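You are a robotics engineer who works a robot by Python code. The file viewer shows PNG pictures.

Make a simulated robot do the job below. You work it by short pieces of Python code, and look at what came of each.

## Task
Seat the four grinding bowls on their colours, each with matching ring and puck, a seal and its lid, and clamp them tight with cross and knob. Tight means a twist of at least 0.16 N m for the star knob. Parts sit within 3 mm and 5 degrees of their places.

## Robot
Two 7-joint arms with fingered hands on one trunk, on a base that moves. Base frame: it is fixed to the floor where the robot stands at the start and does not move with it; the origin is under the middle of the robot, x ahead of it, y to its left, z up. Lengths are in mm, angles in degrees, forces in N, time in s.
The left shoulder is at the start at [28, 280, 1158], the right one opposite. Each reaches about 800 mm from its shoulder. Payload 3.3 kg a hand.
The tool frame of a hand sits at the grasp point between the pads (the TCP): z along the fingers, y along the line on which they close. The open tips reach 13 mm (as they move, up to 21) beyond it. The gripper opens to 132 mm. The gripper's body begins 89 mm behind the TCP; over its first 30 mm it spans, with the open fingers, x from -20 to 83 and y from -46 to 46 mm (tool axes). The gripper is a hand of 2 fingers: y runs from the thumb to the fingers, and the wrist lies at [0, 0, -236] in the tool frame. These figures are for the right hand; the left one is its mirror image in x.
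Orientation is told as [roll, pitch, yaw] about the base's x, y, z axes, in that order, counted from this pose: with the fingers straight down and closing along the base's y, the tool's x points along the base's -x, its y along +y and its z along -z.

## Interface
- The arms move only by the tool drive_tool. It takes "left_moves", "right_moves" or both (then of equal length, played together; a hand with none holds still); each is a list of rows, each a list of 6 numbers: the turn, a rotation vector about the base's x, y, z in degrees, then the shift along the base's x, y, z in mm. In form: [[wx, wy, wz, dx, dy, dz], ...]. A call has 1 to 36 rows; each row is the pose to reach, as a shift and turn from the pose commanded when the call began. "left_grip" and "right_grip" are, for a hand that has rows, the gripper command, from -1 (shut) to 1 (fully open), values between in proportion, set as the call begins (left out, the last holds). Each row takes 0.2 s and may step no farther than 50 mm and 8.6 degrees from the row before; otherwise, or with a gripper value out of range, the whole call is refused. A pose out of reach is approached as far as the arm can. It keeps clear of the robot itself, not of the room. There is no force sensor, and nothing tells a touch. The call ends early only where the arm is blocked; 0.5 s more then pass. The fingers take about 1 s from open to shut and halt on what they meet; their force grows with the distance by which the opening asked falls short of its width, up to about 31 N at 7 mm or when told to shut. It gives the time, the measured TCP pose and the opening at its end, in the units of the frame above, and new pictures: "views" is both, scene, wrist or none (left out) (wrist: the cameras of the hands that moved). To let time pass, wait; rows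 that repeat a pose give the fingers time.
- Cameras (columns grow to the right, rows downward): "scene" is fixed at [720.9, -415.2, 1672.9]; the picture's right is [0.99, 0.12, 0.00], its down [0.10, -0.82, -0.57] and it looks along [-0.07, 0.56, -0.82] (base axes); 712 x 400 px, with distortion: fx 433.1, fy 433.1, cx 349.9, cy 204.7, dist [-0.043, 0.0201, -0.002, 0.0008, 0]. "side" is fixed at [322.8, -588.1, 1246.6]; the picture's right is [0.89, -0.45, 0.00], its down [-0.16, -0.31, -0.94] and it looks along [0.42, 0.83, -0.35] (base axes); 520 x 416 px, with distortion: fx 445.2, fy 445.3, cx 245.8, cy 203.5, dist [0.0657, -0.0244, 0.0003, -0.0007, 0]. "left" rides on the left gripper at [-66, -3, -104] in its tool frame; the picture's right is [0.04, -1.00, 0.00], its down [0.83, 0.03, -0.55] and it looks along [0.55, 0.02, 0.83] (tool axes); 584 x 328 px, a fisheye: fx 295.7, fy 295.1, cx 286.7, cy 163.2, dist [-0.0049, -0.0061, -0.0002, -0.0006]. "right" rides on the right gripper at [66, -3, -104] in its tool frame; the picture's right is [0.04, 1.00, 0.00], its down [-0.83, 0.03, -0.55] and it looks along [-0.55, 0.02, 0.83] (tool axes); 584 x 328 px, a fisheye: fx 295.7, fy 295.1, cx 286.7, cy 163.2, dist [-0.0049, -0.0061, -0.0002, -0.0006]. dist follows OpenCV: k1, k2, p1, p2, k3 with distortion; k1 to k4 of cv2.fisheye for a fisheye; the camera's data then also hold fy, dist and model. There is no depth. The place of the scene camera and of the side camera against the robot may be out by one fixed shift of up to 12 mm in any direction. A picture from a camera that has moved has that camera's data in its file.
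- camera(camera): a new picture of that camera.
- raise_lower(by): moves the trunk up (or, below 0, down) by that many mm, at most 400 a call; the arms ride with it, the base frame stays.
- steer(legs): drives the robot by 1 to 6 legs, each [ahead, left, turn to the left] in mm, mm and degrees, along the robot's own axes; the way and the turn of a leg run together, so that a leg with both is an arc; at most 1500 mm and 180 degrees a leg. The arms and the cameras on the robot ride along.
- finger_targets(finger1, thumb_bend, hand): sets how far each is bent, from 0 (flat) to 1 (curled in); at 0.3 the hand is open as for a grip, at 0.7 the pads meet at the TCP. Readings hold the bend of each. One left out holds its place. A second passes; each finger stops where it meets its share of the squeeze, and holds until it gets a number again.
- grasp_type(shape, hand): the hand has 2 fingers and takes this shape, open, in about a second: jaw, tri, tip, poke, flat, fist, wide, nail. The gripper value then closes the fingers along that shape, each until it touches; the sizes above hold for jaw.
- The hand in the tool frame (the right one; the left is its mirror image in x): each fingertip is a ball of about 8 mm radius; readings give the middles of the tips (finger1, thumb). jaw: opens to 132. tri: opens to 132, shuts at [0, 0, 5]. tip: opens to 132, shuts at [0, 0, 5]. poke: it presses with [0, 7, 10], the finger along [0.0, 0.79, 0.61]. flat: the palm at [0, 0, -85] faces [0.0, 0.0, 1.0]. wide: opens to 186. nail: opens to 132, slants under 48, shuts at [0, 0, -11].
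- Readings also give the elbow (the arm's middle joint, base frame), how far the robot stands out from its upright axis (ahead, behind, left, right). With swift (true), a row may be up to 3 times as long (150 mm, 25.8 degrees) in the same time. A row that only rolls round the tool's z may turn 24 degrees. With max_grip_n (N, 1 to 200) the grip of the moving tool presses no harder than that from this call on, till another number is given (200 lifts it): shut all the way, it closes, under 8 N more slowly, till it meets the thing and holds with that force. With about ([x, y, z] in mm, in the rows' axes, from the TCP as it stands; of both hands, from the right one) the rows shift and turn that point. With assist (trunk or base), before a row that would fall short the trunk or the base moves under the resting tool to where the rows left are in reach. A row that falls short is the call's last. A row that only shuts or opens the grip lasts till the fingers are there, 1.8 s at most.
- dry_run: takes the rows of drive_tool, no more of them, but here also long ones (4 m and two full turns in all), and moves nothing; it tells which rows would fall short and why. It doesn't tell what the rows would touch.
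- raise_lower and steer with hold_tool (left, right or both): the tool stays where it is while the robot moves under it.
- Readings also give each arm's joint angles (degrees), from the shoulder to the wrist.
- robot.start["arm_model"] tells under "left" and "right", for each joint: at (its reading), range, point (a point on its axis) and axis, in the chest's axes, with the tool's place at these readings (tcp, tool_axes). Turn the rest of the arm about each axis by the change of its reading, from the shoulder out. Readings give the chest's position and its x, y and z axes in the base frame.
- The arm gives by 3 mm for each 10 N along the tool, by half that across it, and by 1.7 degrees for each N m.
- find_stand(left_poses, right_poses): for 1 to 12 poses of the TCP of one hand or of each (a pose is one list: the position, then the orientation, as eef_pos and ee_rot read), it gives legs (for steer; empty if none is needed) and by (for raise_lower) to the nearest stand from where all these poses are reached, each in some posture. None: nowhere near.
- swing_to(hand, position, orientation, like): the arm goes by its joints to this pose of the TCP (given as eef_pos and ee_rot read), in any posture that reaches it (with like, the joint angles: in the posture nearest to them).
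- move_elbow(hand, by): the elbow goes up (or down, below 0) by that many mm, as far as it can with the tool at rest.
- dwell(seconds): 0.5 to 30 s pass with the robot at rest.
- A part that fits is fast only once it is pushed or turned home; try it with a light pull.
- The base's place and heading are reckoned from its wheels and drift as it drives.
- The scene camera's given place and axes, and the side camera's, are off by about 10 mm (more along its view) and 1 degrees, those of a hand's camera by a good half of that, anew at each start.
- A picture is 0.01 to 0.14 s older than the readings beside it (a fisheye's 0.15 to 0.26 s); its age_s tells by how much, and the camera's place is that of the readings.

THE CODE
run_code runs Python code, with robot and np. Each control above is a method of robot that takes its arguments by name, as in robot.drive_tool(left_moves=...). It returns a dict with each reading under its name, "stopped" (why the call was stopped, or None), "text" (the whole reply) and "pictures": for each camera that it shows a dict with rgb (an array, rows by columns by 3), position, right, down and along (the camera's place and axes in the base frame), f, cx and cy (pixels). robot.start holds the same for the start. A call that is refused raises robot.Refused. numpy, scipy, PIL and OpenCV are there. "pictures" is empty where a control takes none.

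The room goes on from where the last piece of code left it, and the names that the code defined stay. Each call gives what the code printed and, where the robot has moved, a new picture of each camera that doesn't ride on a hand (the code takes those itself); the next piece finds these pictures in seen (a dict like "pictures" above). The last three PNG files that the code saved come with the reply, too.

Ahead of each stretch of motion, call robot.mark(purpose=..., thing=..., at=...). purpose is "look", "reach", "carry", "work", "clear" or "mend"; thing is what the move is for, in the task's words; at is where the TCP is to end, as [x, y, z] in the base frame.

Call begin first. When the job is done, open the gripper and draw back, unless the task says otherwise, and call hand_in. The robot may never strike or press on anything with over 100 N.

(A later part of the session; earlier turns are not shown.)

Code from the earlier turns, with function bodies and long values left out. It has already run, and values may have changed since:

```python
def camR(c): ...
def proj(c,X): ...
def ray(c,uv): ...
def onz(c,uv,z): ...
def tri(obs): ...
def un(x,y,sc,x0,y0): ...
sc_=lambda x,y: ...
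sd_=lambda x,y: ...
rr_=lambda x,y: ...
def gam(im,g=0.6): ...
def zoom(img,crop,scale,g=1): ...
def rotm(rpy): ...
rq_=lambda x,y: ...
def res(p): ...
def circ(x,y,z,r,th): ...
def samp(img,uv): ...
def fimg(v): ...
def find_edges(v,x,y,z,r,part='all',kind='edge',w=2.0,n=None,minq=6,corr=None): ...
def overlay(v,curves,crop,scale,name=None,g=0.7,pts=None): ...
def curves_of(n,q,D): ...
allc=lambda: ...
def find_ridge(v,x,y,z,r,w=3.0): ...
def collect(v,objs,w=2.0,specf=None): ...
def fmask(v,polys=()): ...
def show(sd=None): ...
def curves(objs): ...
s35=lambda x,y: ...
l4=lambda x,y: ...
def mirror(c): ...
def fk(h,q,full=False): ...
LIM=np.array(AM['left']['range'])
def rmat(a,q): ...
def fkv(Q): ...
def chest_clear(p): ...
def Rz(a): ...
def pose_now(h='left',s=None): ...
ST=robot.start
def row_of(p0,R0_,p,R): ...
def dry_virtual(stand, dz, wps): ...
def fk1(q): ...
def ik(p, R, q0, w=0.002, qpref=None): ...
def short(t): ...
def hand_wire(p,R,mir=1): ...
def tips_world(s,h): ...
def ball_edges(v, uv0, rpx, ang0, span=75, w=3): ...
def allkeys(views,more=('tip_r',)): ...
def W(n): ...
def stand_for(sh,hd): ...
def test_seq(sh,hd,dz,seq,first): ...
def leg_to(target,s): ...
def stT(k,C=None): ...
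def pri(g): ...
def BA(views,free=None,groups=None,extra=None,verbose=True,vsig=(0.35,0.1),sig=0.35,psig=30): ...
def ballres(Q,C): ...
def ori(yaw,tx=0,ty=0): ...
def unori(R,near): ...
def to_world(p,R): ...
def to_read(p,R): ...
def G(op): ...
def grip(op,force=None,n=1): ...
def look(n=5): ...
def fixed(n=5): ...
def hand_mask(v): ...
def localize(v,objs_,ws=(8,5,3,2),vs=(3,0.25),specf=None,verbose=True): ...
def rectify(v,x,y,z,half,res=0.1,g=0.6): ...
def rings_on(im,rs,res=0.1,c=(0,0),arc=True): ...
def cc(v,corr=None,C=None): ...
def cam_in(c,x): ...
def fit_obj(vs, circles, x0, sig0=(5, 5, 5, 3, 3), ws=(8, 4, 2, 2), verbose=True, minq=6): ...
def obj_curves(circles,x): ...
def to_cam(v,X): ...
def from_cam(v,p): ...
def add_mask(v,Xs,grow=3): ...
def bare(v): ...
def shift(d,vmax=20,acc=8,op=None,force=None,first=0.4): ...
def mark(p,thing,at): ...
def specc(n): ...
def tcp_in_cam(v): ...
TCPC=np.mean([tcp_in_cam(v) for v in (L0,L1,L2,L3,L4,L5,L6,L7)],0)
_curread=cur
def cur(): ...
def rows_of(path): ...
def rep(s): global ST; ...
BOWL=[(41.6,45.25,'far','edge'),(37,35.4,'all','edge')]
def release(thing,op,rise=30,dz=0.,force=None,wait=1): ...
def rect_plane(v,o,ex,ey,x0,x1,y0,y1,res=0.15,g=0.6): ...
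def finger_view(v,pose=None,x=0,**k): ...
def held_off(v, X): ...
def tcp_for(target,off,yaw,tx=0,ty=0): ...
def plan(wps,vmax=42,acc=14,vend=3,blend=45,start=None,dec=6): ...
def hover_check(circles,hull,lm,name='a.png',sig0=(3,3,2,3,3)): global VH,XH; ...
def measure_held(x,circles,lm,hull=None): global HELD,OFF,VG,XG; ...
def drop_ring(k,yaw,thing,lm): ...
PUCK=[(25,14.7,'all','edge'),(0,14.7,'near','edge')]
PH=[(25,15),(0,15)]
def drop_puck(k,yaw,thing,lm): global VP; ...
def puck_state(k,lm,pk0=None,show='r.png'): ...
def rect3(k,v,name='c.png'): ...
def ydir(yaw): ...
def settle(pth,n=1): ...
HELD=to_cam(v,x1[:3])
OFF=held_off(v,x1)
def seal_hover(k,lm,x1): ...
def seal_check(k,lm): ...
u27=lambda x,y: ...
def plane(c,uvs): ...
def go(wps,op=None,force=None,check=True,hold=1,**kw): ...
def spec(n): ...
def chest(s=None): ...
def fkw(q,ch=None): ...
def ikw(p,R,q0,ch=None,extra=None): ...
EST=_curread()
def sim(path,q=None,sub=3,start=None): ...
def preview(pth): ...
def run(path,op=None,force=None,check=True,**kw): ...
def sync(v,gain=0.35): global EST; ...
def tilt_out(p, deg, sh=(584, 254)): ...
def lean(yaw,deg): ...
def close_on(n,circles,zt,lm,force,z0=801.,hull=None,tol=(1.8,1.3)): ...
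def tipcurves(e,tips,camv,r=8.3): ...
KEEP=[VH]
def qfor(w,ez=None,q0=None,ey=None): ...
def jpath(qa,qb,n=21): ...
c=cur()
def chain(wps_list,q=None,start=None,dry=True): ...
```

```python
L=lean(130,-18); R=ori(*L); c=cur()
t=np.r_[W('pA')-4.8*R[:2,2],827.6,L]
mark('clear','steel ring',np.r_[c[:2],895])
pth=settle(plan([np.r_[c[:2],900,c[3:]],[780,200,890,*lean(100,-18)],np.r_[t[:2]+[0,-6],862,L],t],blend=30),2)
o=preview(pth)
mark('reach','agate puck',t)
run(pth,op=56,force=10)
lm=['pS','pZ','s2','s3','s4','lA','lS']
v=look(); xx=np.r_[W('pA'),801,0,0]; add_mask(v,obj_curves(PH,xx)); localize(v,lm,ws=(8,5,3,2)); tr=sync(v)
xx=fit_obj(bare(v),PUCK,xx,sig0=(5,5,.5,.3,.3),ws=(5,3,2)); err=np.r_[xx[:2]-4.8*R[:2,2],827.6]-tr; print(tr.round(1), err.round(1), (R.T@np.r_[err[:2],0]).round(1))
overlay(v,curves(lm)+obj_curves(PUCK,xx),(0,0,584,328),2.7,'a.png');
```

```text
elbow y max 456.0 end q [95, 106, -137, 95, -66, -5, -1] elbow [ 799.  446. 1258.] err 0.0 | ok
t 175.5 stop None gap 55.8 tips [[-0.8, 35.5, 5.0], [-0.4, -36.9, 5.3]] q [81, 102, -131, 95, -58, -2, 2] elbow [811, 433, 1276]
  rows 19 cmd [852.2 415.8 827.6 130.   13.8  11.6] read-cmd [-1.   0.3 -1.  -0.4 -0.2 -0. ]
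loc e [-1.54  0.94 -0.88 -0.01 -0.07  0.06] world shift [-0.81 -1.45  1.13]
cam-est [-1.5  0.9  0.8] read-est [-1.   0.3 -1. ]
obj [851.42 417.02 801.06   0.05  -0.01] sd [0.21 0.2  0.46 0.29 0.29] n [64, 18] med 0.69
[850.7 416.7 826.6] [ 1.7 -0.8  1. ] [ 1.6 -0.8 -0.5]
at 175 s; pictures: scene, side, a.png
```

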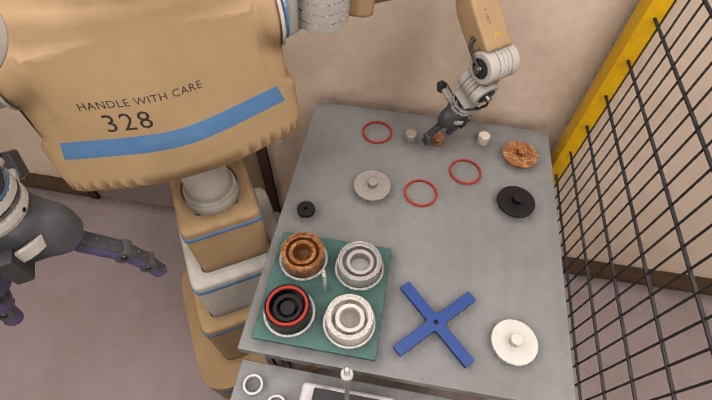

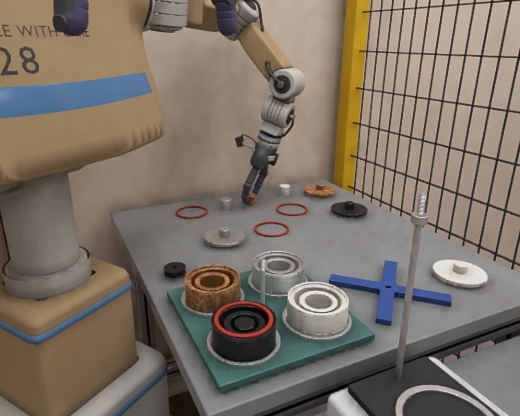

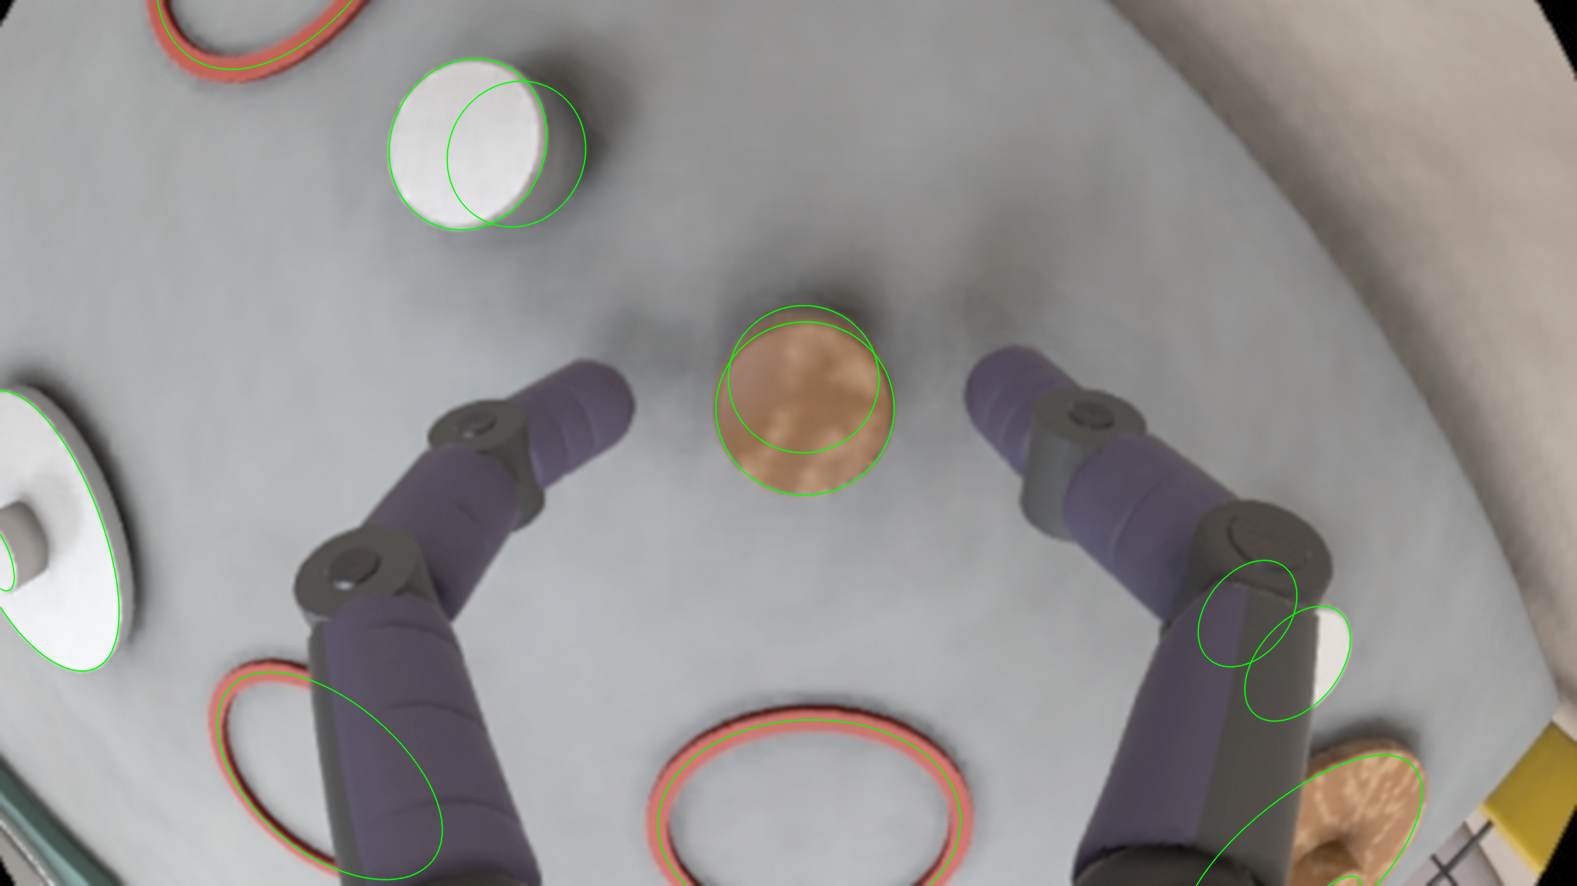

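```python
c=cur(); c[:2]+=0.8*err[:2]; c[2]=827.6; run(np.array([c]),check=False)
grip(0,force=10); measure_held(xx,PUCK,lm,PH)
R=ori(*EST[3:]); ball=from_cam(VG,TCPC)+R@np.mean(ST['left_fingertips'],0); print('ball mid - puck',(ball-XG[:3]).round(2), 'along tool x', (R[:2,0]/np.linalg.norm(R[:2,0]))@(ball-XG[:3])[:2])
```

```text
t 175.9 stop None gap 55.8 tips [[-0.8, 35.5, 5.0], [-0.4, -36.9, 5.3]] q [81, 101, -131, 95, -58, -1, 2] elbow [815, 431, 1275]
  rows 1 cmd [853.  415.5 827.6 130.   13.8  11.6] read-cmd [ 0.2 -0.4  0.2 -0.4 -0.3 -0.1]
t 177.7 stop None gap 26.4 tips [[0.2, 22.1, 4.8], [0.0, -19.3, 3.8]] q [81, 101, -131, 95, -58, -1, 2] elbow [815, 431, 1275]
loc e [-0.76  1.58 -1.7  -0.09 -0.11 -0.03] world shift [ 0.06 -1.28  2.08]
cam-est [-0.5 -0.6  1.2] read-est [ 0.2 -0.4  0. ]
obj [850.34 415.85 801.03   0.11   0.02] sd [0.21 0.2  0.46 0.29 0.29] n [32, 19] med 0.46
OFF [ 6.57  1.04 27.06]
ball mid - puck [ 0.29 -0.9  23.64] along tool x 0.8792221900418785
at 178 s; pictures: scene, side, g.png
```

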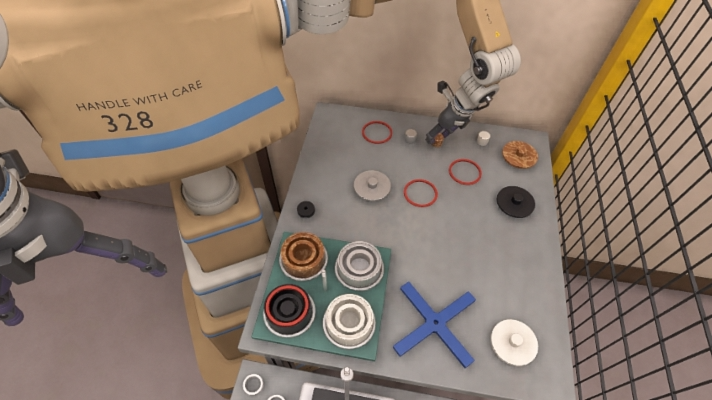

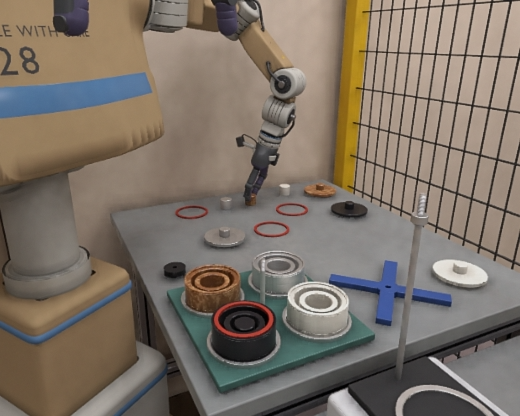

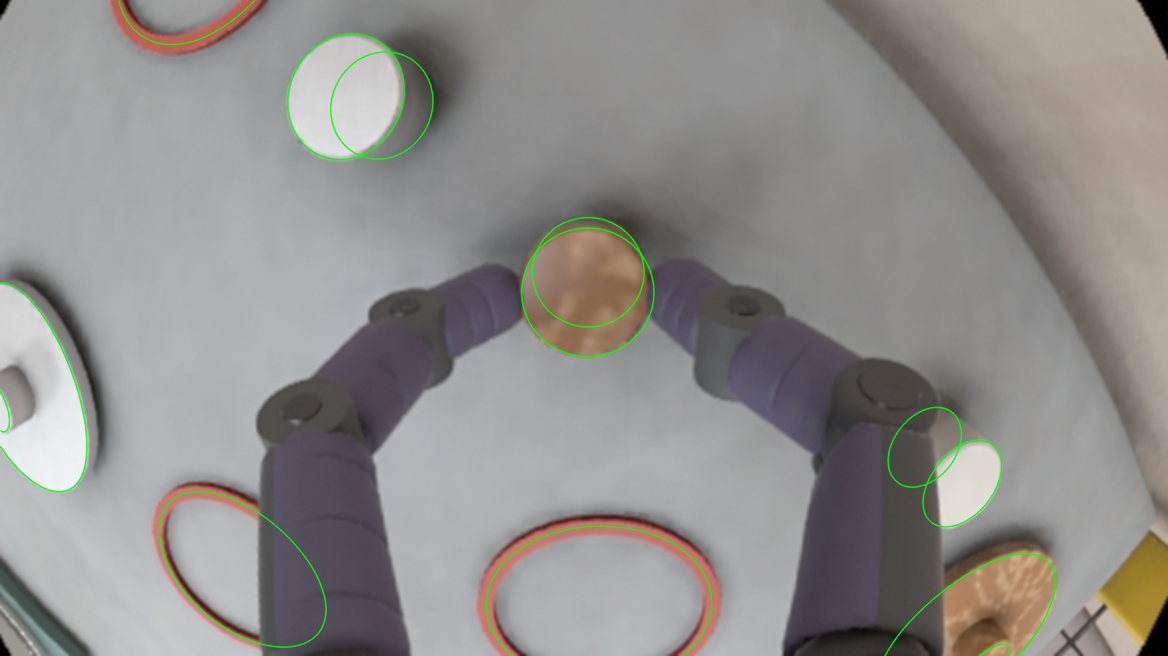

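```python
L2=lean(135,-18); c=cur(); tg=(W('BA')+W('RA'))/2
t=tcp_for([*tg,861],OFF,*L2); print(t)
pth=settle(plan([np.r_[c[:2],865,c[3:]],[780,170,895,*lean(132,-18)],[675,55,905,*L2],np.r_[t[:2],903,L2],t],vmax=38,acc=10,blend=40),2)
o=preview(pth)
mark('carry','agate puck',np.r_[t[:2],865]); run(pth)
print('gap',ST['left_finger_gap'])
lm=['BS','dS','BA','dA','BZ','dZ','RZ','RA','BN','RS','dN']
x=hover_check(PUCK,PH,lm); print('puck-bowl',(x[:2]-tg).round(2)); KEEP.append(VH)
```

```text
[570.08104332  14.59296618 888.76241402 135.          12.72792206  12.72792206]
elbow y max 448.0 end q [81, 22, -105, 114, -72, 2, 105] elbow [ 793.   59. 1236.] err 0.0 | ok
t 182.6 stop None gap 26.1 tips [[0.2, 22.1, 4.8], [0.0, -19.3, 3.8]] q [84, 22, -108, 116, -68, 3, 107] elbow [790, 54, 1247]
  rows 22 cmd [570.1  14.6 888.8 135.   12.7  12.7] read-cmd [-0.1 -0.9 -0.1 -0.4 -0.1 -0.3]
gap 26.1
loc e [ 2.84 -0.21  1.08 -0.16  0.07 -0.23] world shift [ 2.16  1.84 -1.13]
cam-est [ 1.8  0.1 -0.6] read-est [-0.1 -0.9 -0.1]
pred [569.65  15.53 860.41   0.     0.  ]
obj [569.91  15.14 860.04   1.14  -0.92] sd [0.55 0.6  1.2  1.34 1.25] n [31, 10] med 0.31
puck-bowl [ 2.06 -0.21]
at 183 s; pictures: scene, side, a.png
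```

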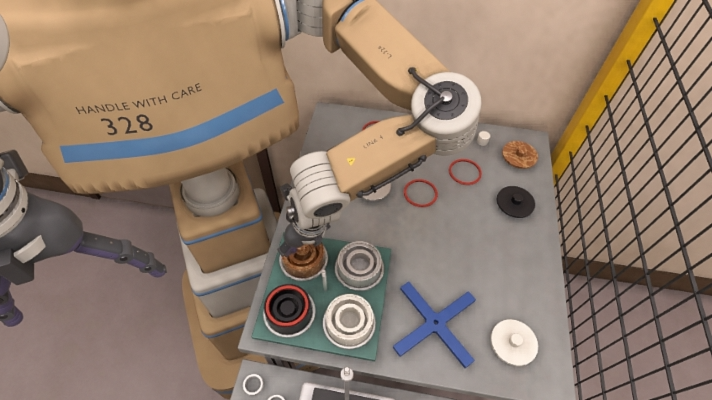

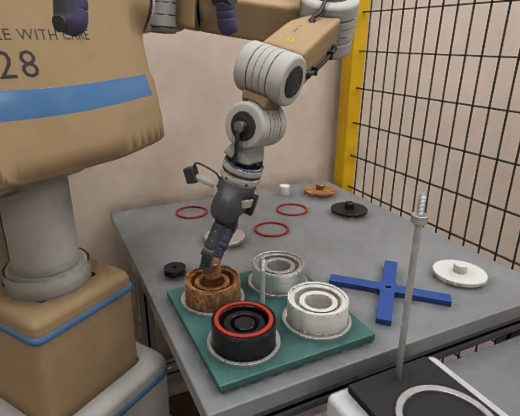

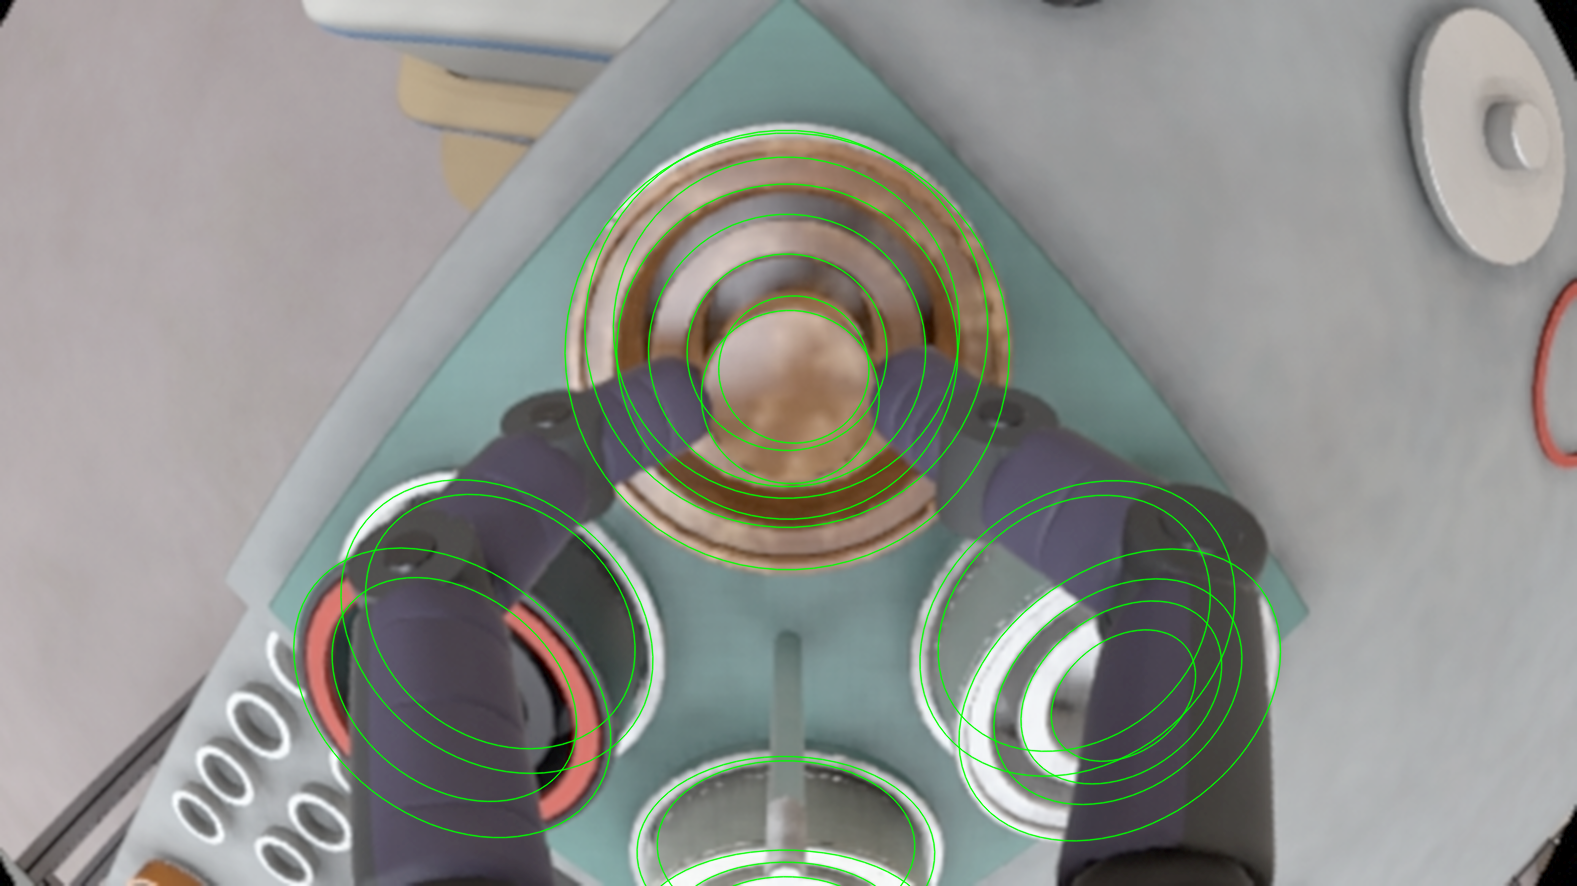

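```python
def held_xy(circles,hull,lm,k,name='a.png'):
    v=look(); x=np.r_[from_cam(v,HELD),0,0]; add_mask(v,obj_curves(hull,x)); localize(v,lm,ws=(5,3,2,2),verbose=False); x=np.r_[from_cam(v,HELD),0,0]
    x=fit_obj(bare(v),circles,x,sig0=(3,3,1,3,3),ws=(4,3,2,2)); xb=fit_obj(v,BOWL,[*W('B'+k),815.3],sig0=(3,3,.5,.3,.3),ws=(4,2,2))
    print('TCP cam',from_cam(v,TCPC).round(1),'read',_curread()[:3].round(1),'held-bowl',(x-xb).round(1)); overlay(v,obj_curves(circles,x)+obj_curves(BOWL,xb),(160,20,430,230),5,name); return v,x,xb
c=cur(); d=np.r_[-0.85*(x[:2]-tg),864.0-c[2]]
go([c+np.r_[d[:2],0.4*d[2],0,0,0],c+np.r_[d,0,0,0]],vmax=14,acc=6,blend=6,hold=2)
v,x,xb=held_xy(PUCK[:1],PH,lm,'A')
```

```text
t 183.8 stop None gap 26.1 tips [[0.2, 22.1, 4.8], [0.0, -19.3, 3.8]] q [81, 20, -110, 112, -67, 0, 104] elbow [788, 53, 1227]
  rows 6 cmd [568.9  14.8 864.  135.   12.7  12.7] read-cmd [-0.4  0.4  1.4 -0.4 -0.1 -0.3]
obj [567.03  15.79 836.26   0.92   0.55] sd [1.05 1.04 0.84 2.29 2.31] n [38] med 0.26
obj [567.96  14.71 815.53  -0.03  -0.03] sd [0.24 0.31 0.42 0.3  0.3 ] n [8, 29] med 0.44
TCP cam [569.7  15.3 864.5] read [568.6  15.2 865.4] held-bowl [-0.9  1.1 20.7  0.9  0.6]
at 184 s; pictures: scene, side, a.png
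```

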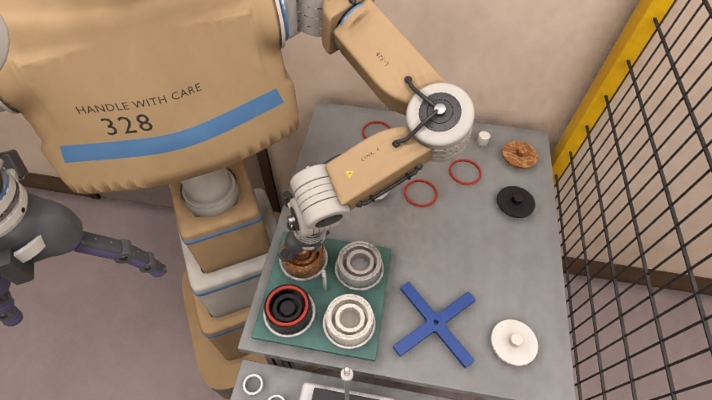

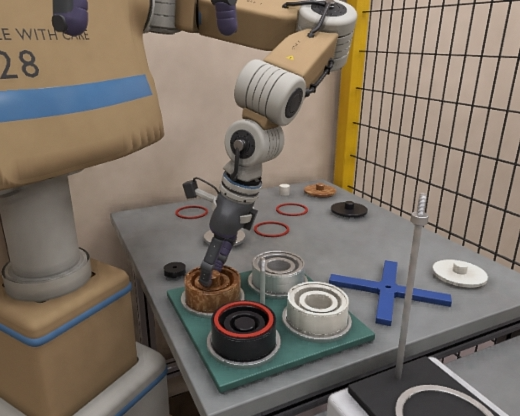

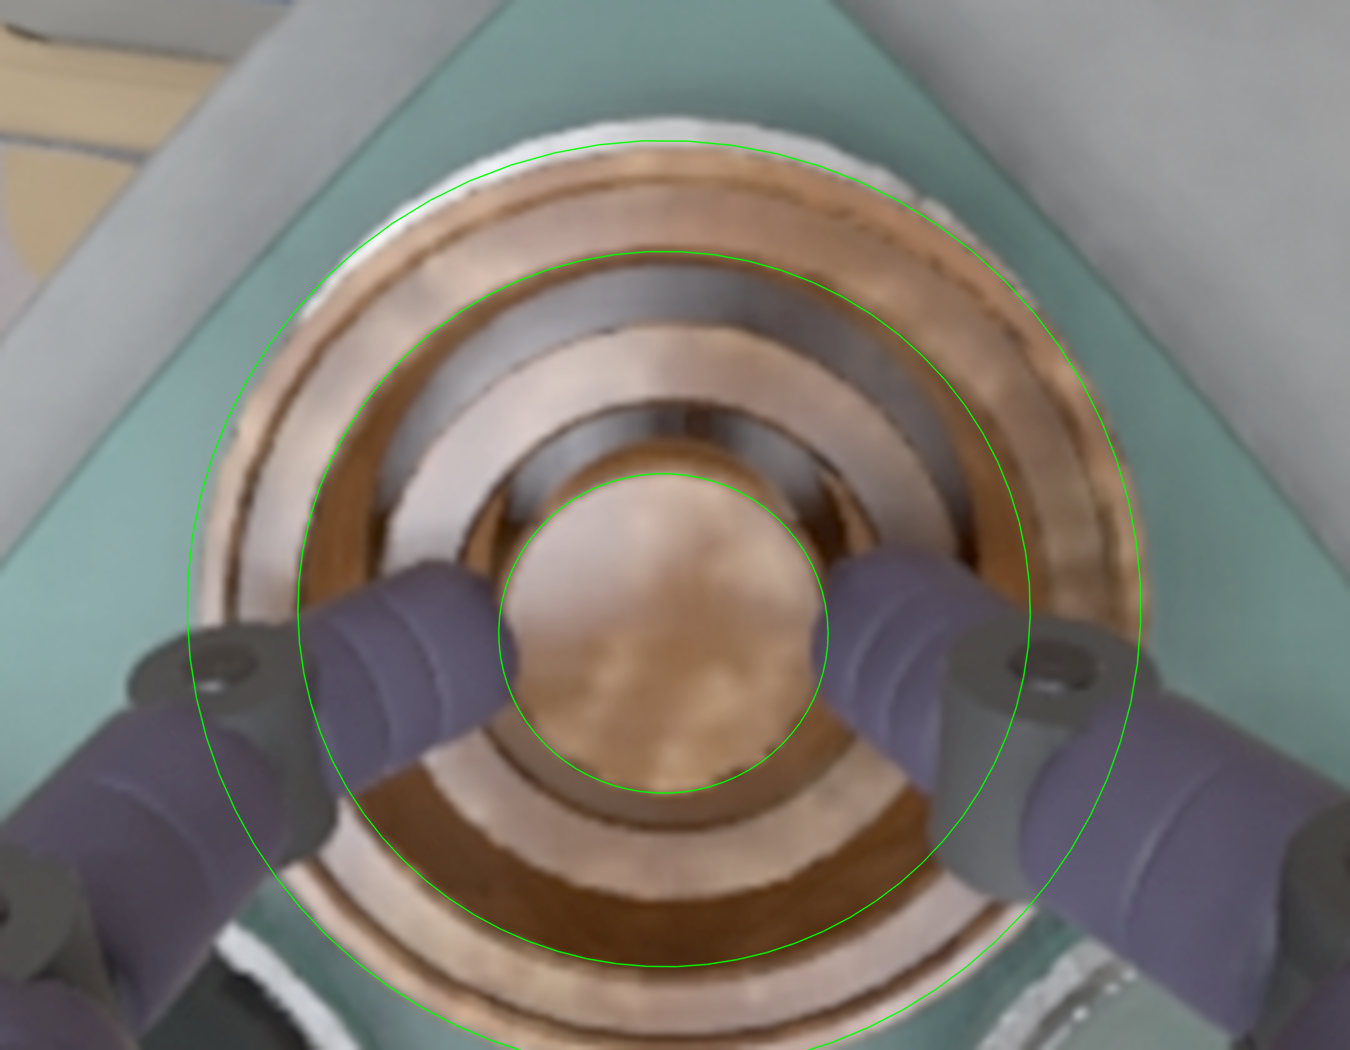

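```python
release('agate puck',35,rise=0)
v,xp,xr,xb=puck_state('A',lm); KEEP.append(v); rect3('A',v);
```

```text
t 185.1 stop None gap 36.0 tips [[0.2, 26.0, 5.2], [-0.1, -25.0, 3.8]] q [81, 21, -110, 112, -67, 0, 104] elbow [788, 50, 1229]
  rows 1 cmd [568.9  14.8 864.  135.   12.7  12.7] read-cmd [-0.1  0.4  1.3 -0.4 -0.1 -0.3]
cam-est [ 1.2  0.9 -0.2] read-est [-0.1  0.4  1.3]
obj [567.58  15.82 825.05  -0.02  -0.02] sd [0.21 0.28 0.2  0.2  0.2 ] n [15, 28] med 0.63
obj [567.39  14.8  824.98   0.     0.  ] sd [0.18 0.17 0.2  0.2  0.2 ] n [51] med 0.23
obj [568.01  14.85 815.64  -0.02  -0.04] sd [0.23 0.29 0.36 0.3  0.3 ] n [13, 32] med 0.43
PUCK-BOWL [-0.6 -0.1] RING-BOWL [-0.4  1. ]
at 185 s; pictures: scene, side, r.png, c.png
```

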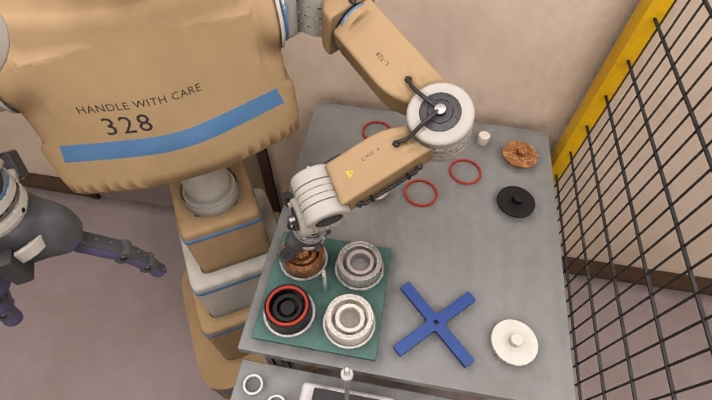

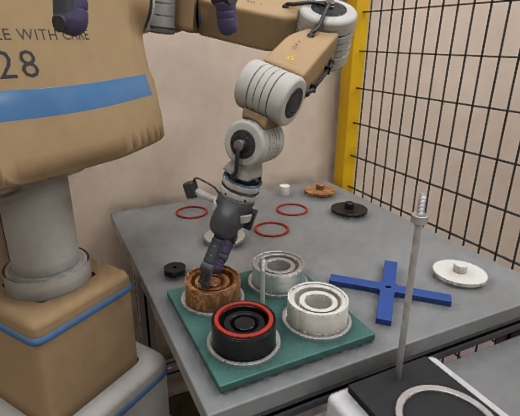

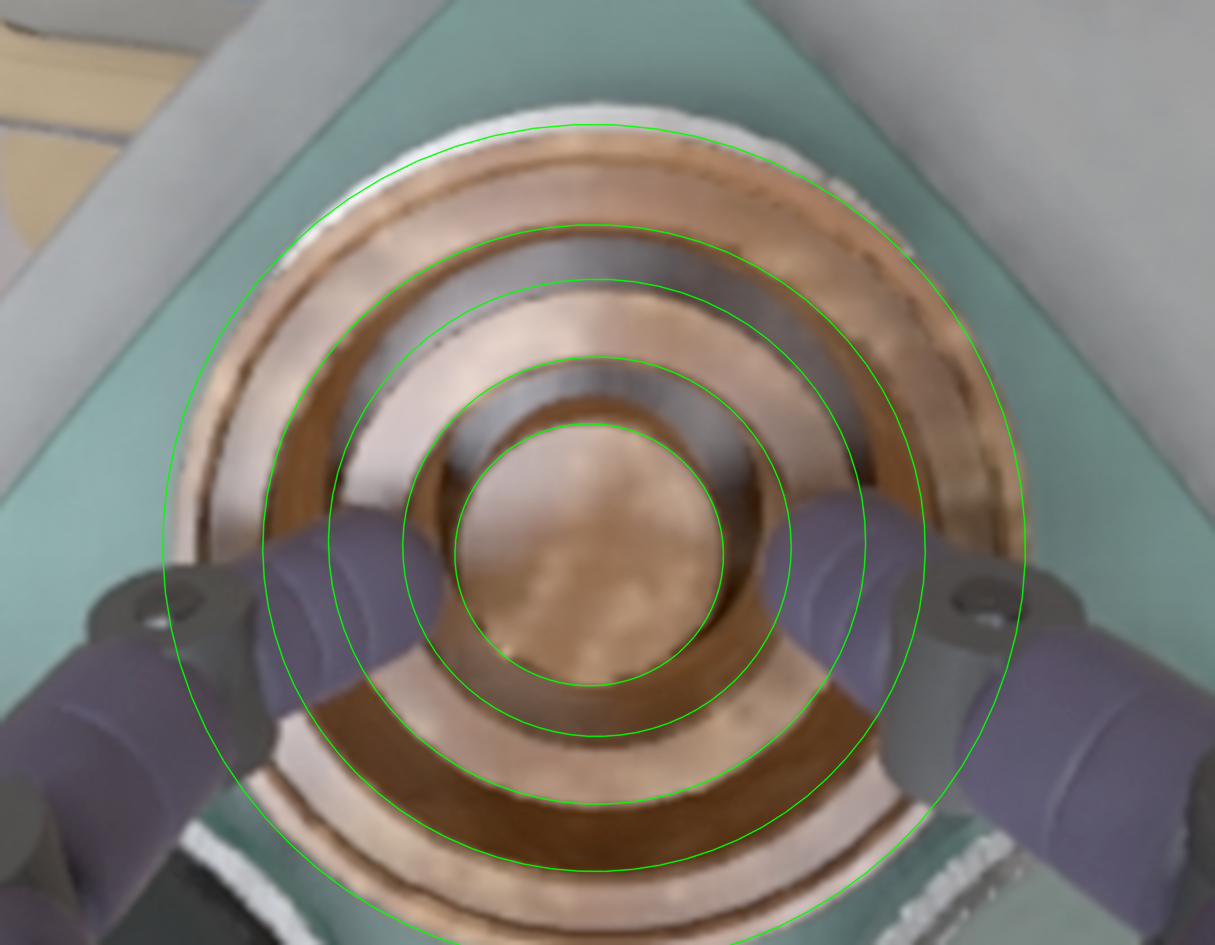

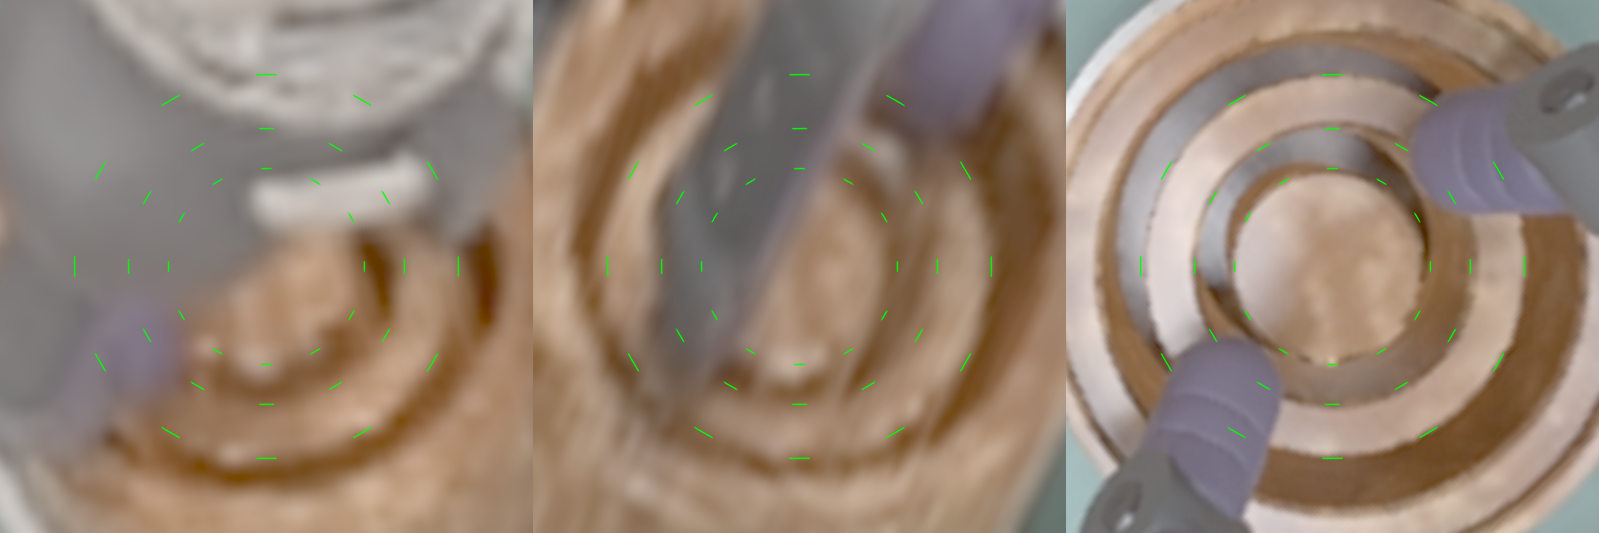

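```python
def puck_reach(n,L,via,thing,lm,zt=827.0,clear=None):
    global xx,err
    R=ori(*L); t=np.r_[W(n)-4.8*R[:2,2],zt,L]
    pth=settle(plan(via+[np.r_[t[:2],860,L],t],blend=30),2); o=preview(pth)
    mark('reach',thing,t); run(pth,op=54,force=10)
    v=look(); xx=np.r_[W(n),801,0,0]; add_mask(v,obj_curves(PH,xx)); localize(v,lm,ws=(8,5,3,2)); tr=sync(v)
    xx=fit_obj(bare(v),PUCK,xx,sig0=(5,5,.5,.3,.3),ws=(5,3,2)); err=np.r_[xx[:2]-4.8*R[:2,2],zt]-tr; print(tr.round(1), err.round(1), (R.T@np.r_[err[:2],0]).round(1))
    overlay(v,curves(lm)+obj_curves(PUCK,xx),(0,0,584,328),2.7,'a.png')
c=cur(); L=lean(128,-15)
mark('clear','agate puck',np.r_[c[:2],900])
lm=['pS','s2','s3','s4','lA','lN']
puck_reach('pZ',L,[np.r_[c[:2],905,c[3:]],[700,70,903,*lean(132,-17)]],'zirconia puck',lm)
```

```text
elbow y max 411.0 end q [77, 85, -138, 57, -48, 25, -12] elbow [ 849.  367. 1254.] err 0.0 | ok
t 190.2 stop None gap 54.4 tips [[-0.5, 34.7, 5.6], [0.2, -36.2, 4.4]] q [70, 86, -128, 57, -51, 24, -14] elbow [848, 369, 1253]
  rows 23 cmd [973.6 439.3 827.  128.   11.8   9.2] read-cmd [-0.9 -1.5 -0.4 -0.3 -0.1 -0. ]
loc e [-0.45  0.2  -1.66 -0.09 -0.13 -0.13] world shift [-0.55  0.03  1.64]
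cam-est [-0.3 -1.8  1.8] read-est [-0.9 -1.5 -0.4]
obj [972.88 439.9  801.39   0.03  -0.08] sd [0.16 0.16 0.45 0.27 0.27] n [63, 24] med 0.41
[973.3 437.5 826.6] [0.4 1.5 0.4] [-0.9 -1.2  0.2]
at 190 s; pictures: scene, side, a.png
```

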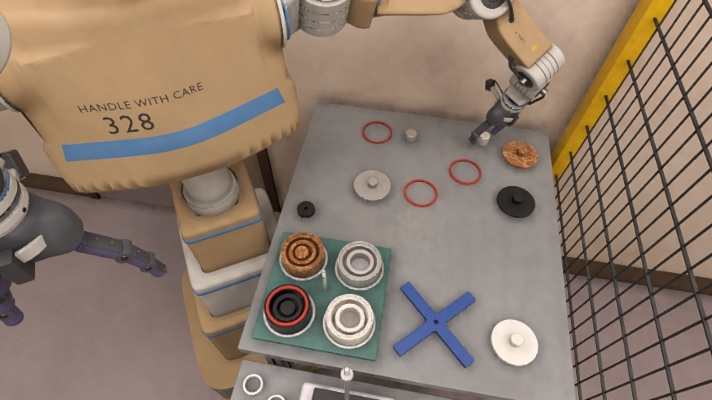

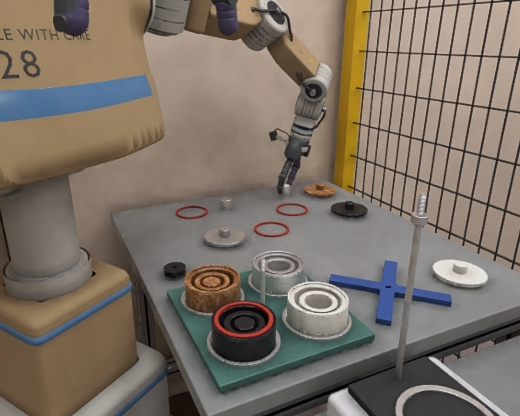

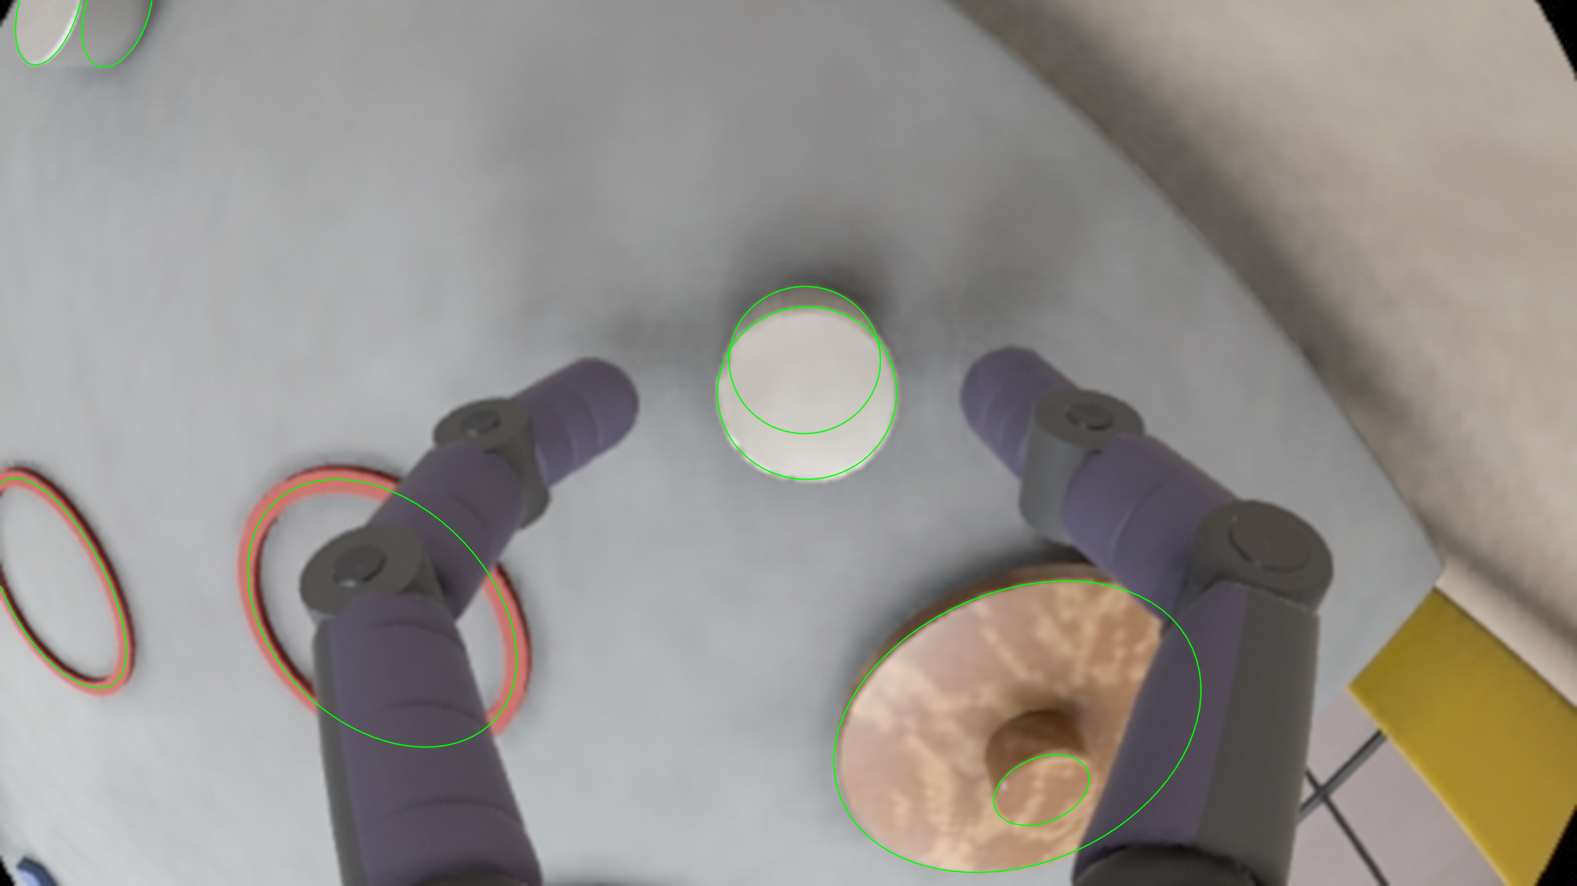

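```python
def puck_close(dz=0.,force=10,tol=0.7):
    R=ori(*EST[3:]); et=R.T@np.r_[err[:2],0]
    if abs(et[0])>tol or abs(et[1])>2.5 or dz:
        c=cur(); c[:2]+=0.7*err[:2]; c[2]+=dz; run(np.array([c]),check=False)
    grip(0,force=force); measure_held(xx,PUCK,lm,PH)
    R=ori(*EST[3:]); ball=from_cam(VG,TCPC)+R@np.mean(ST['left_fingertips'],0); print('ball mid - puck',(ball-XG[:3]).round(2), 'along tool x', (R[:2,0]/np.linalg.norm(R[:2,0]))@(ball-XG[:3])[:2])
puck_close(dz=-0.7,force=11)
```

```text
t 190.6 stop None gap 54.4 tips [[-0.5, 34.7, 5.6], [0.2, -36.2, 4.4]] q [70, 86, -128, 57, -51, 24, -14] elbow [849, 370, 1254]
  rows 1 cmd [973.8 439.7 826.2 128.   11.8   9.2] read-cmd [ 0.7 -1.3  0.8 -0.2 -0.1  0. ]
t 192.4 stop None gap 25.2 tips [[-0.2, 18.5, 4.7], [0.1, -20.8, 3.7]] q [70, 86, -128, 57, -51, 24, -14] elbow [849, 370, 1254]
loc e [-0.99  1.24 -2.45 -0.04 -0.12 -0.1 ] world shift [-0.56 -0.87  2.73]
cam-est [ 0.2 -1.2  2.7] read-est [ 0.7 -1.4  0.3]
obj [973.2  440.31 801.61   0.02  -0.1 ] sd [0.21 0.17 0.48 0.27 0.28] n [35, 22] med 0.27
OFF [ 5.22 -0.48 26.89]
ball mid - puck [ 1.01 -0.2  23.28] along tool x 0.7800517366920102
at 192 s; pictures: scene, side, g.png
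```

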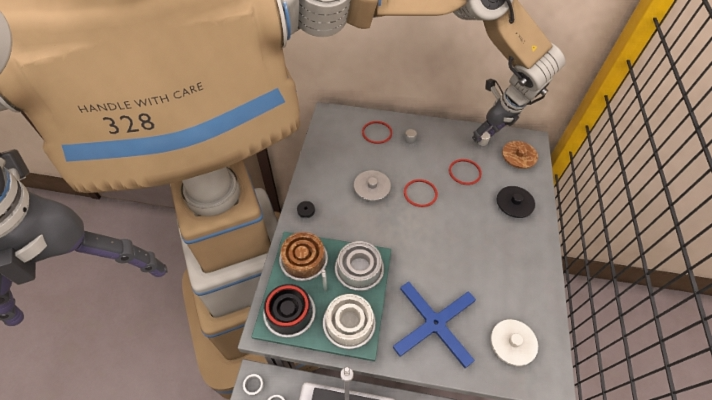

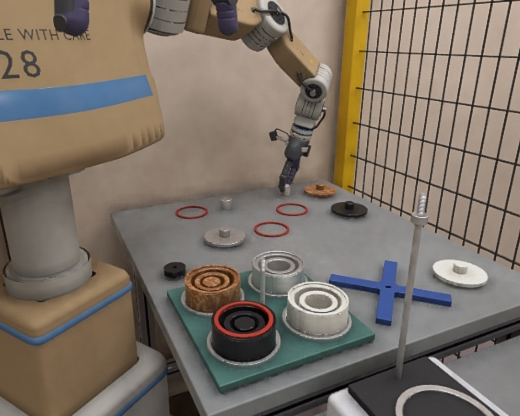

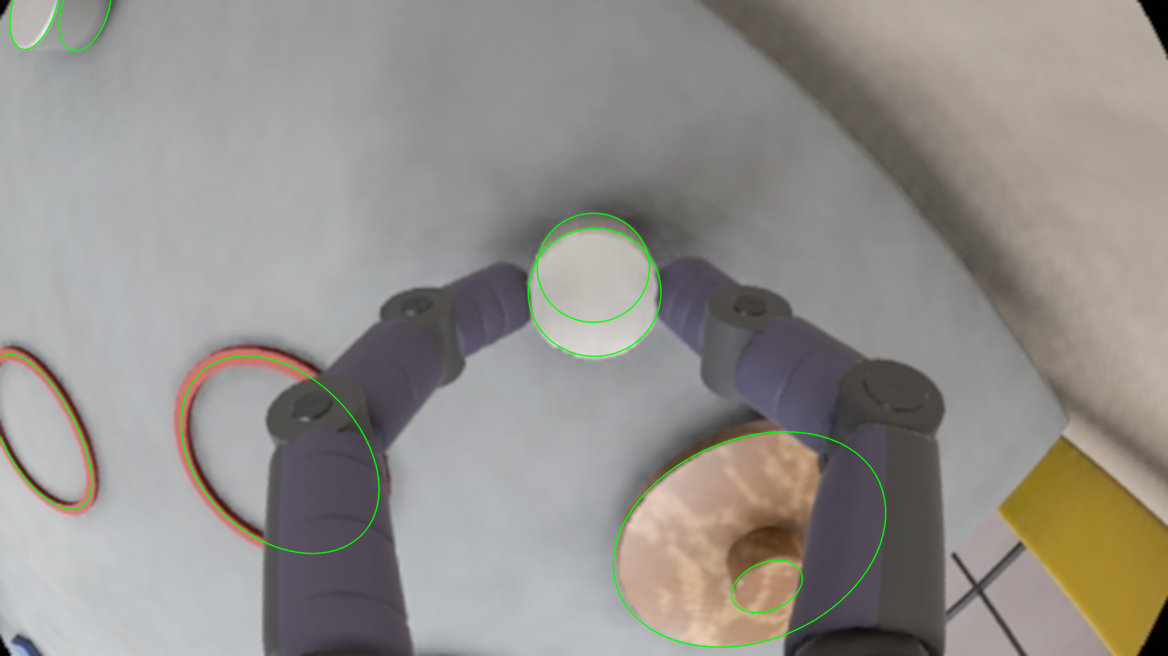

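```python
L2=lean(128,-15); c=cur(); tg=(W('BZ')+W('RZ'))/2
t=tcp_for([*tg,861],OFF,*L2); print(t)
pth=settle(plan([np.r_[c[:2],865,c[3:]],[790,20,895,*L2],np.r_[t[:2],903,L2],t],vmax=38,acc=9,blend=40),2)
o=preview(pth)
mark('carry','zirconia puck',np.r_[t[:2],865]); run(pth)
print('gap',ST['left_finger_gap'])
lm=['BS','dS','BA','BZ','dZ','RZ','BN','RS','dN','SN']
x=hover_check(PUCK,PH,lm); print('puck-bowl',(x[:2]-tg).round(2)); KEEP.append(VH)
```

```text
[ 687.79887989 -115.35650891  888.32265484  128.           11.8201613     9.23492213]
elbow y max 400.0 end q [85, 10, -108, 61, -79, 17, 58] elbow [ 752.   18. 1250.] err 0.0 | ok
t 198.1 stop None gap 25.2 tips [[-0.2, 18.5, 4.7], [0.1, -20.8, 3.7]] q [89, 11, -116, 67, -72, 22, 64] elbow [756, 17, 1267]
  rows 25 cmd [ 687.8 -115.4  888.3  128.    11.8    9.2] read-cmd [-0.1  1.  -0.  -0.3 -0.1 -0. ]
gap 25.2
loc e [ 0.89  0.47 -0.57 -0.18  0.04  0.1 ] world shift [0.88 0.3  0.68]
cam-est [-0.5  1.3  1.2] read-est [-0.1  1.  -0. ]
pred [ 686.4  -112.22  862.17    0.      0.  ]
obj [ 686.47 -112.56  862.86    2.31    1.31] sd [0.25 0.26 1.01 0.66 0.77] n [31, 25] med 0.23
puck-bowl [-0.53  0.99]
at 198 s; pictures: scene, side, a.png
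```

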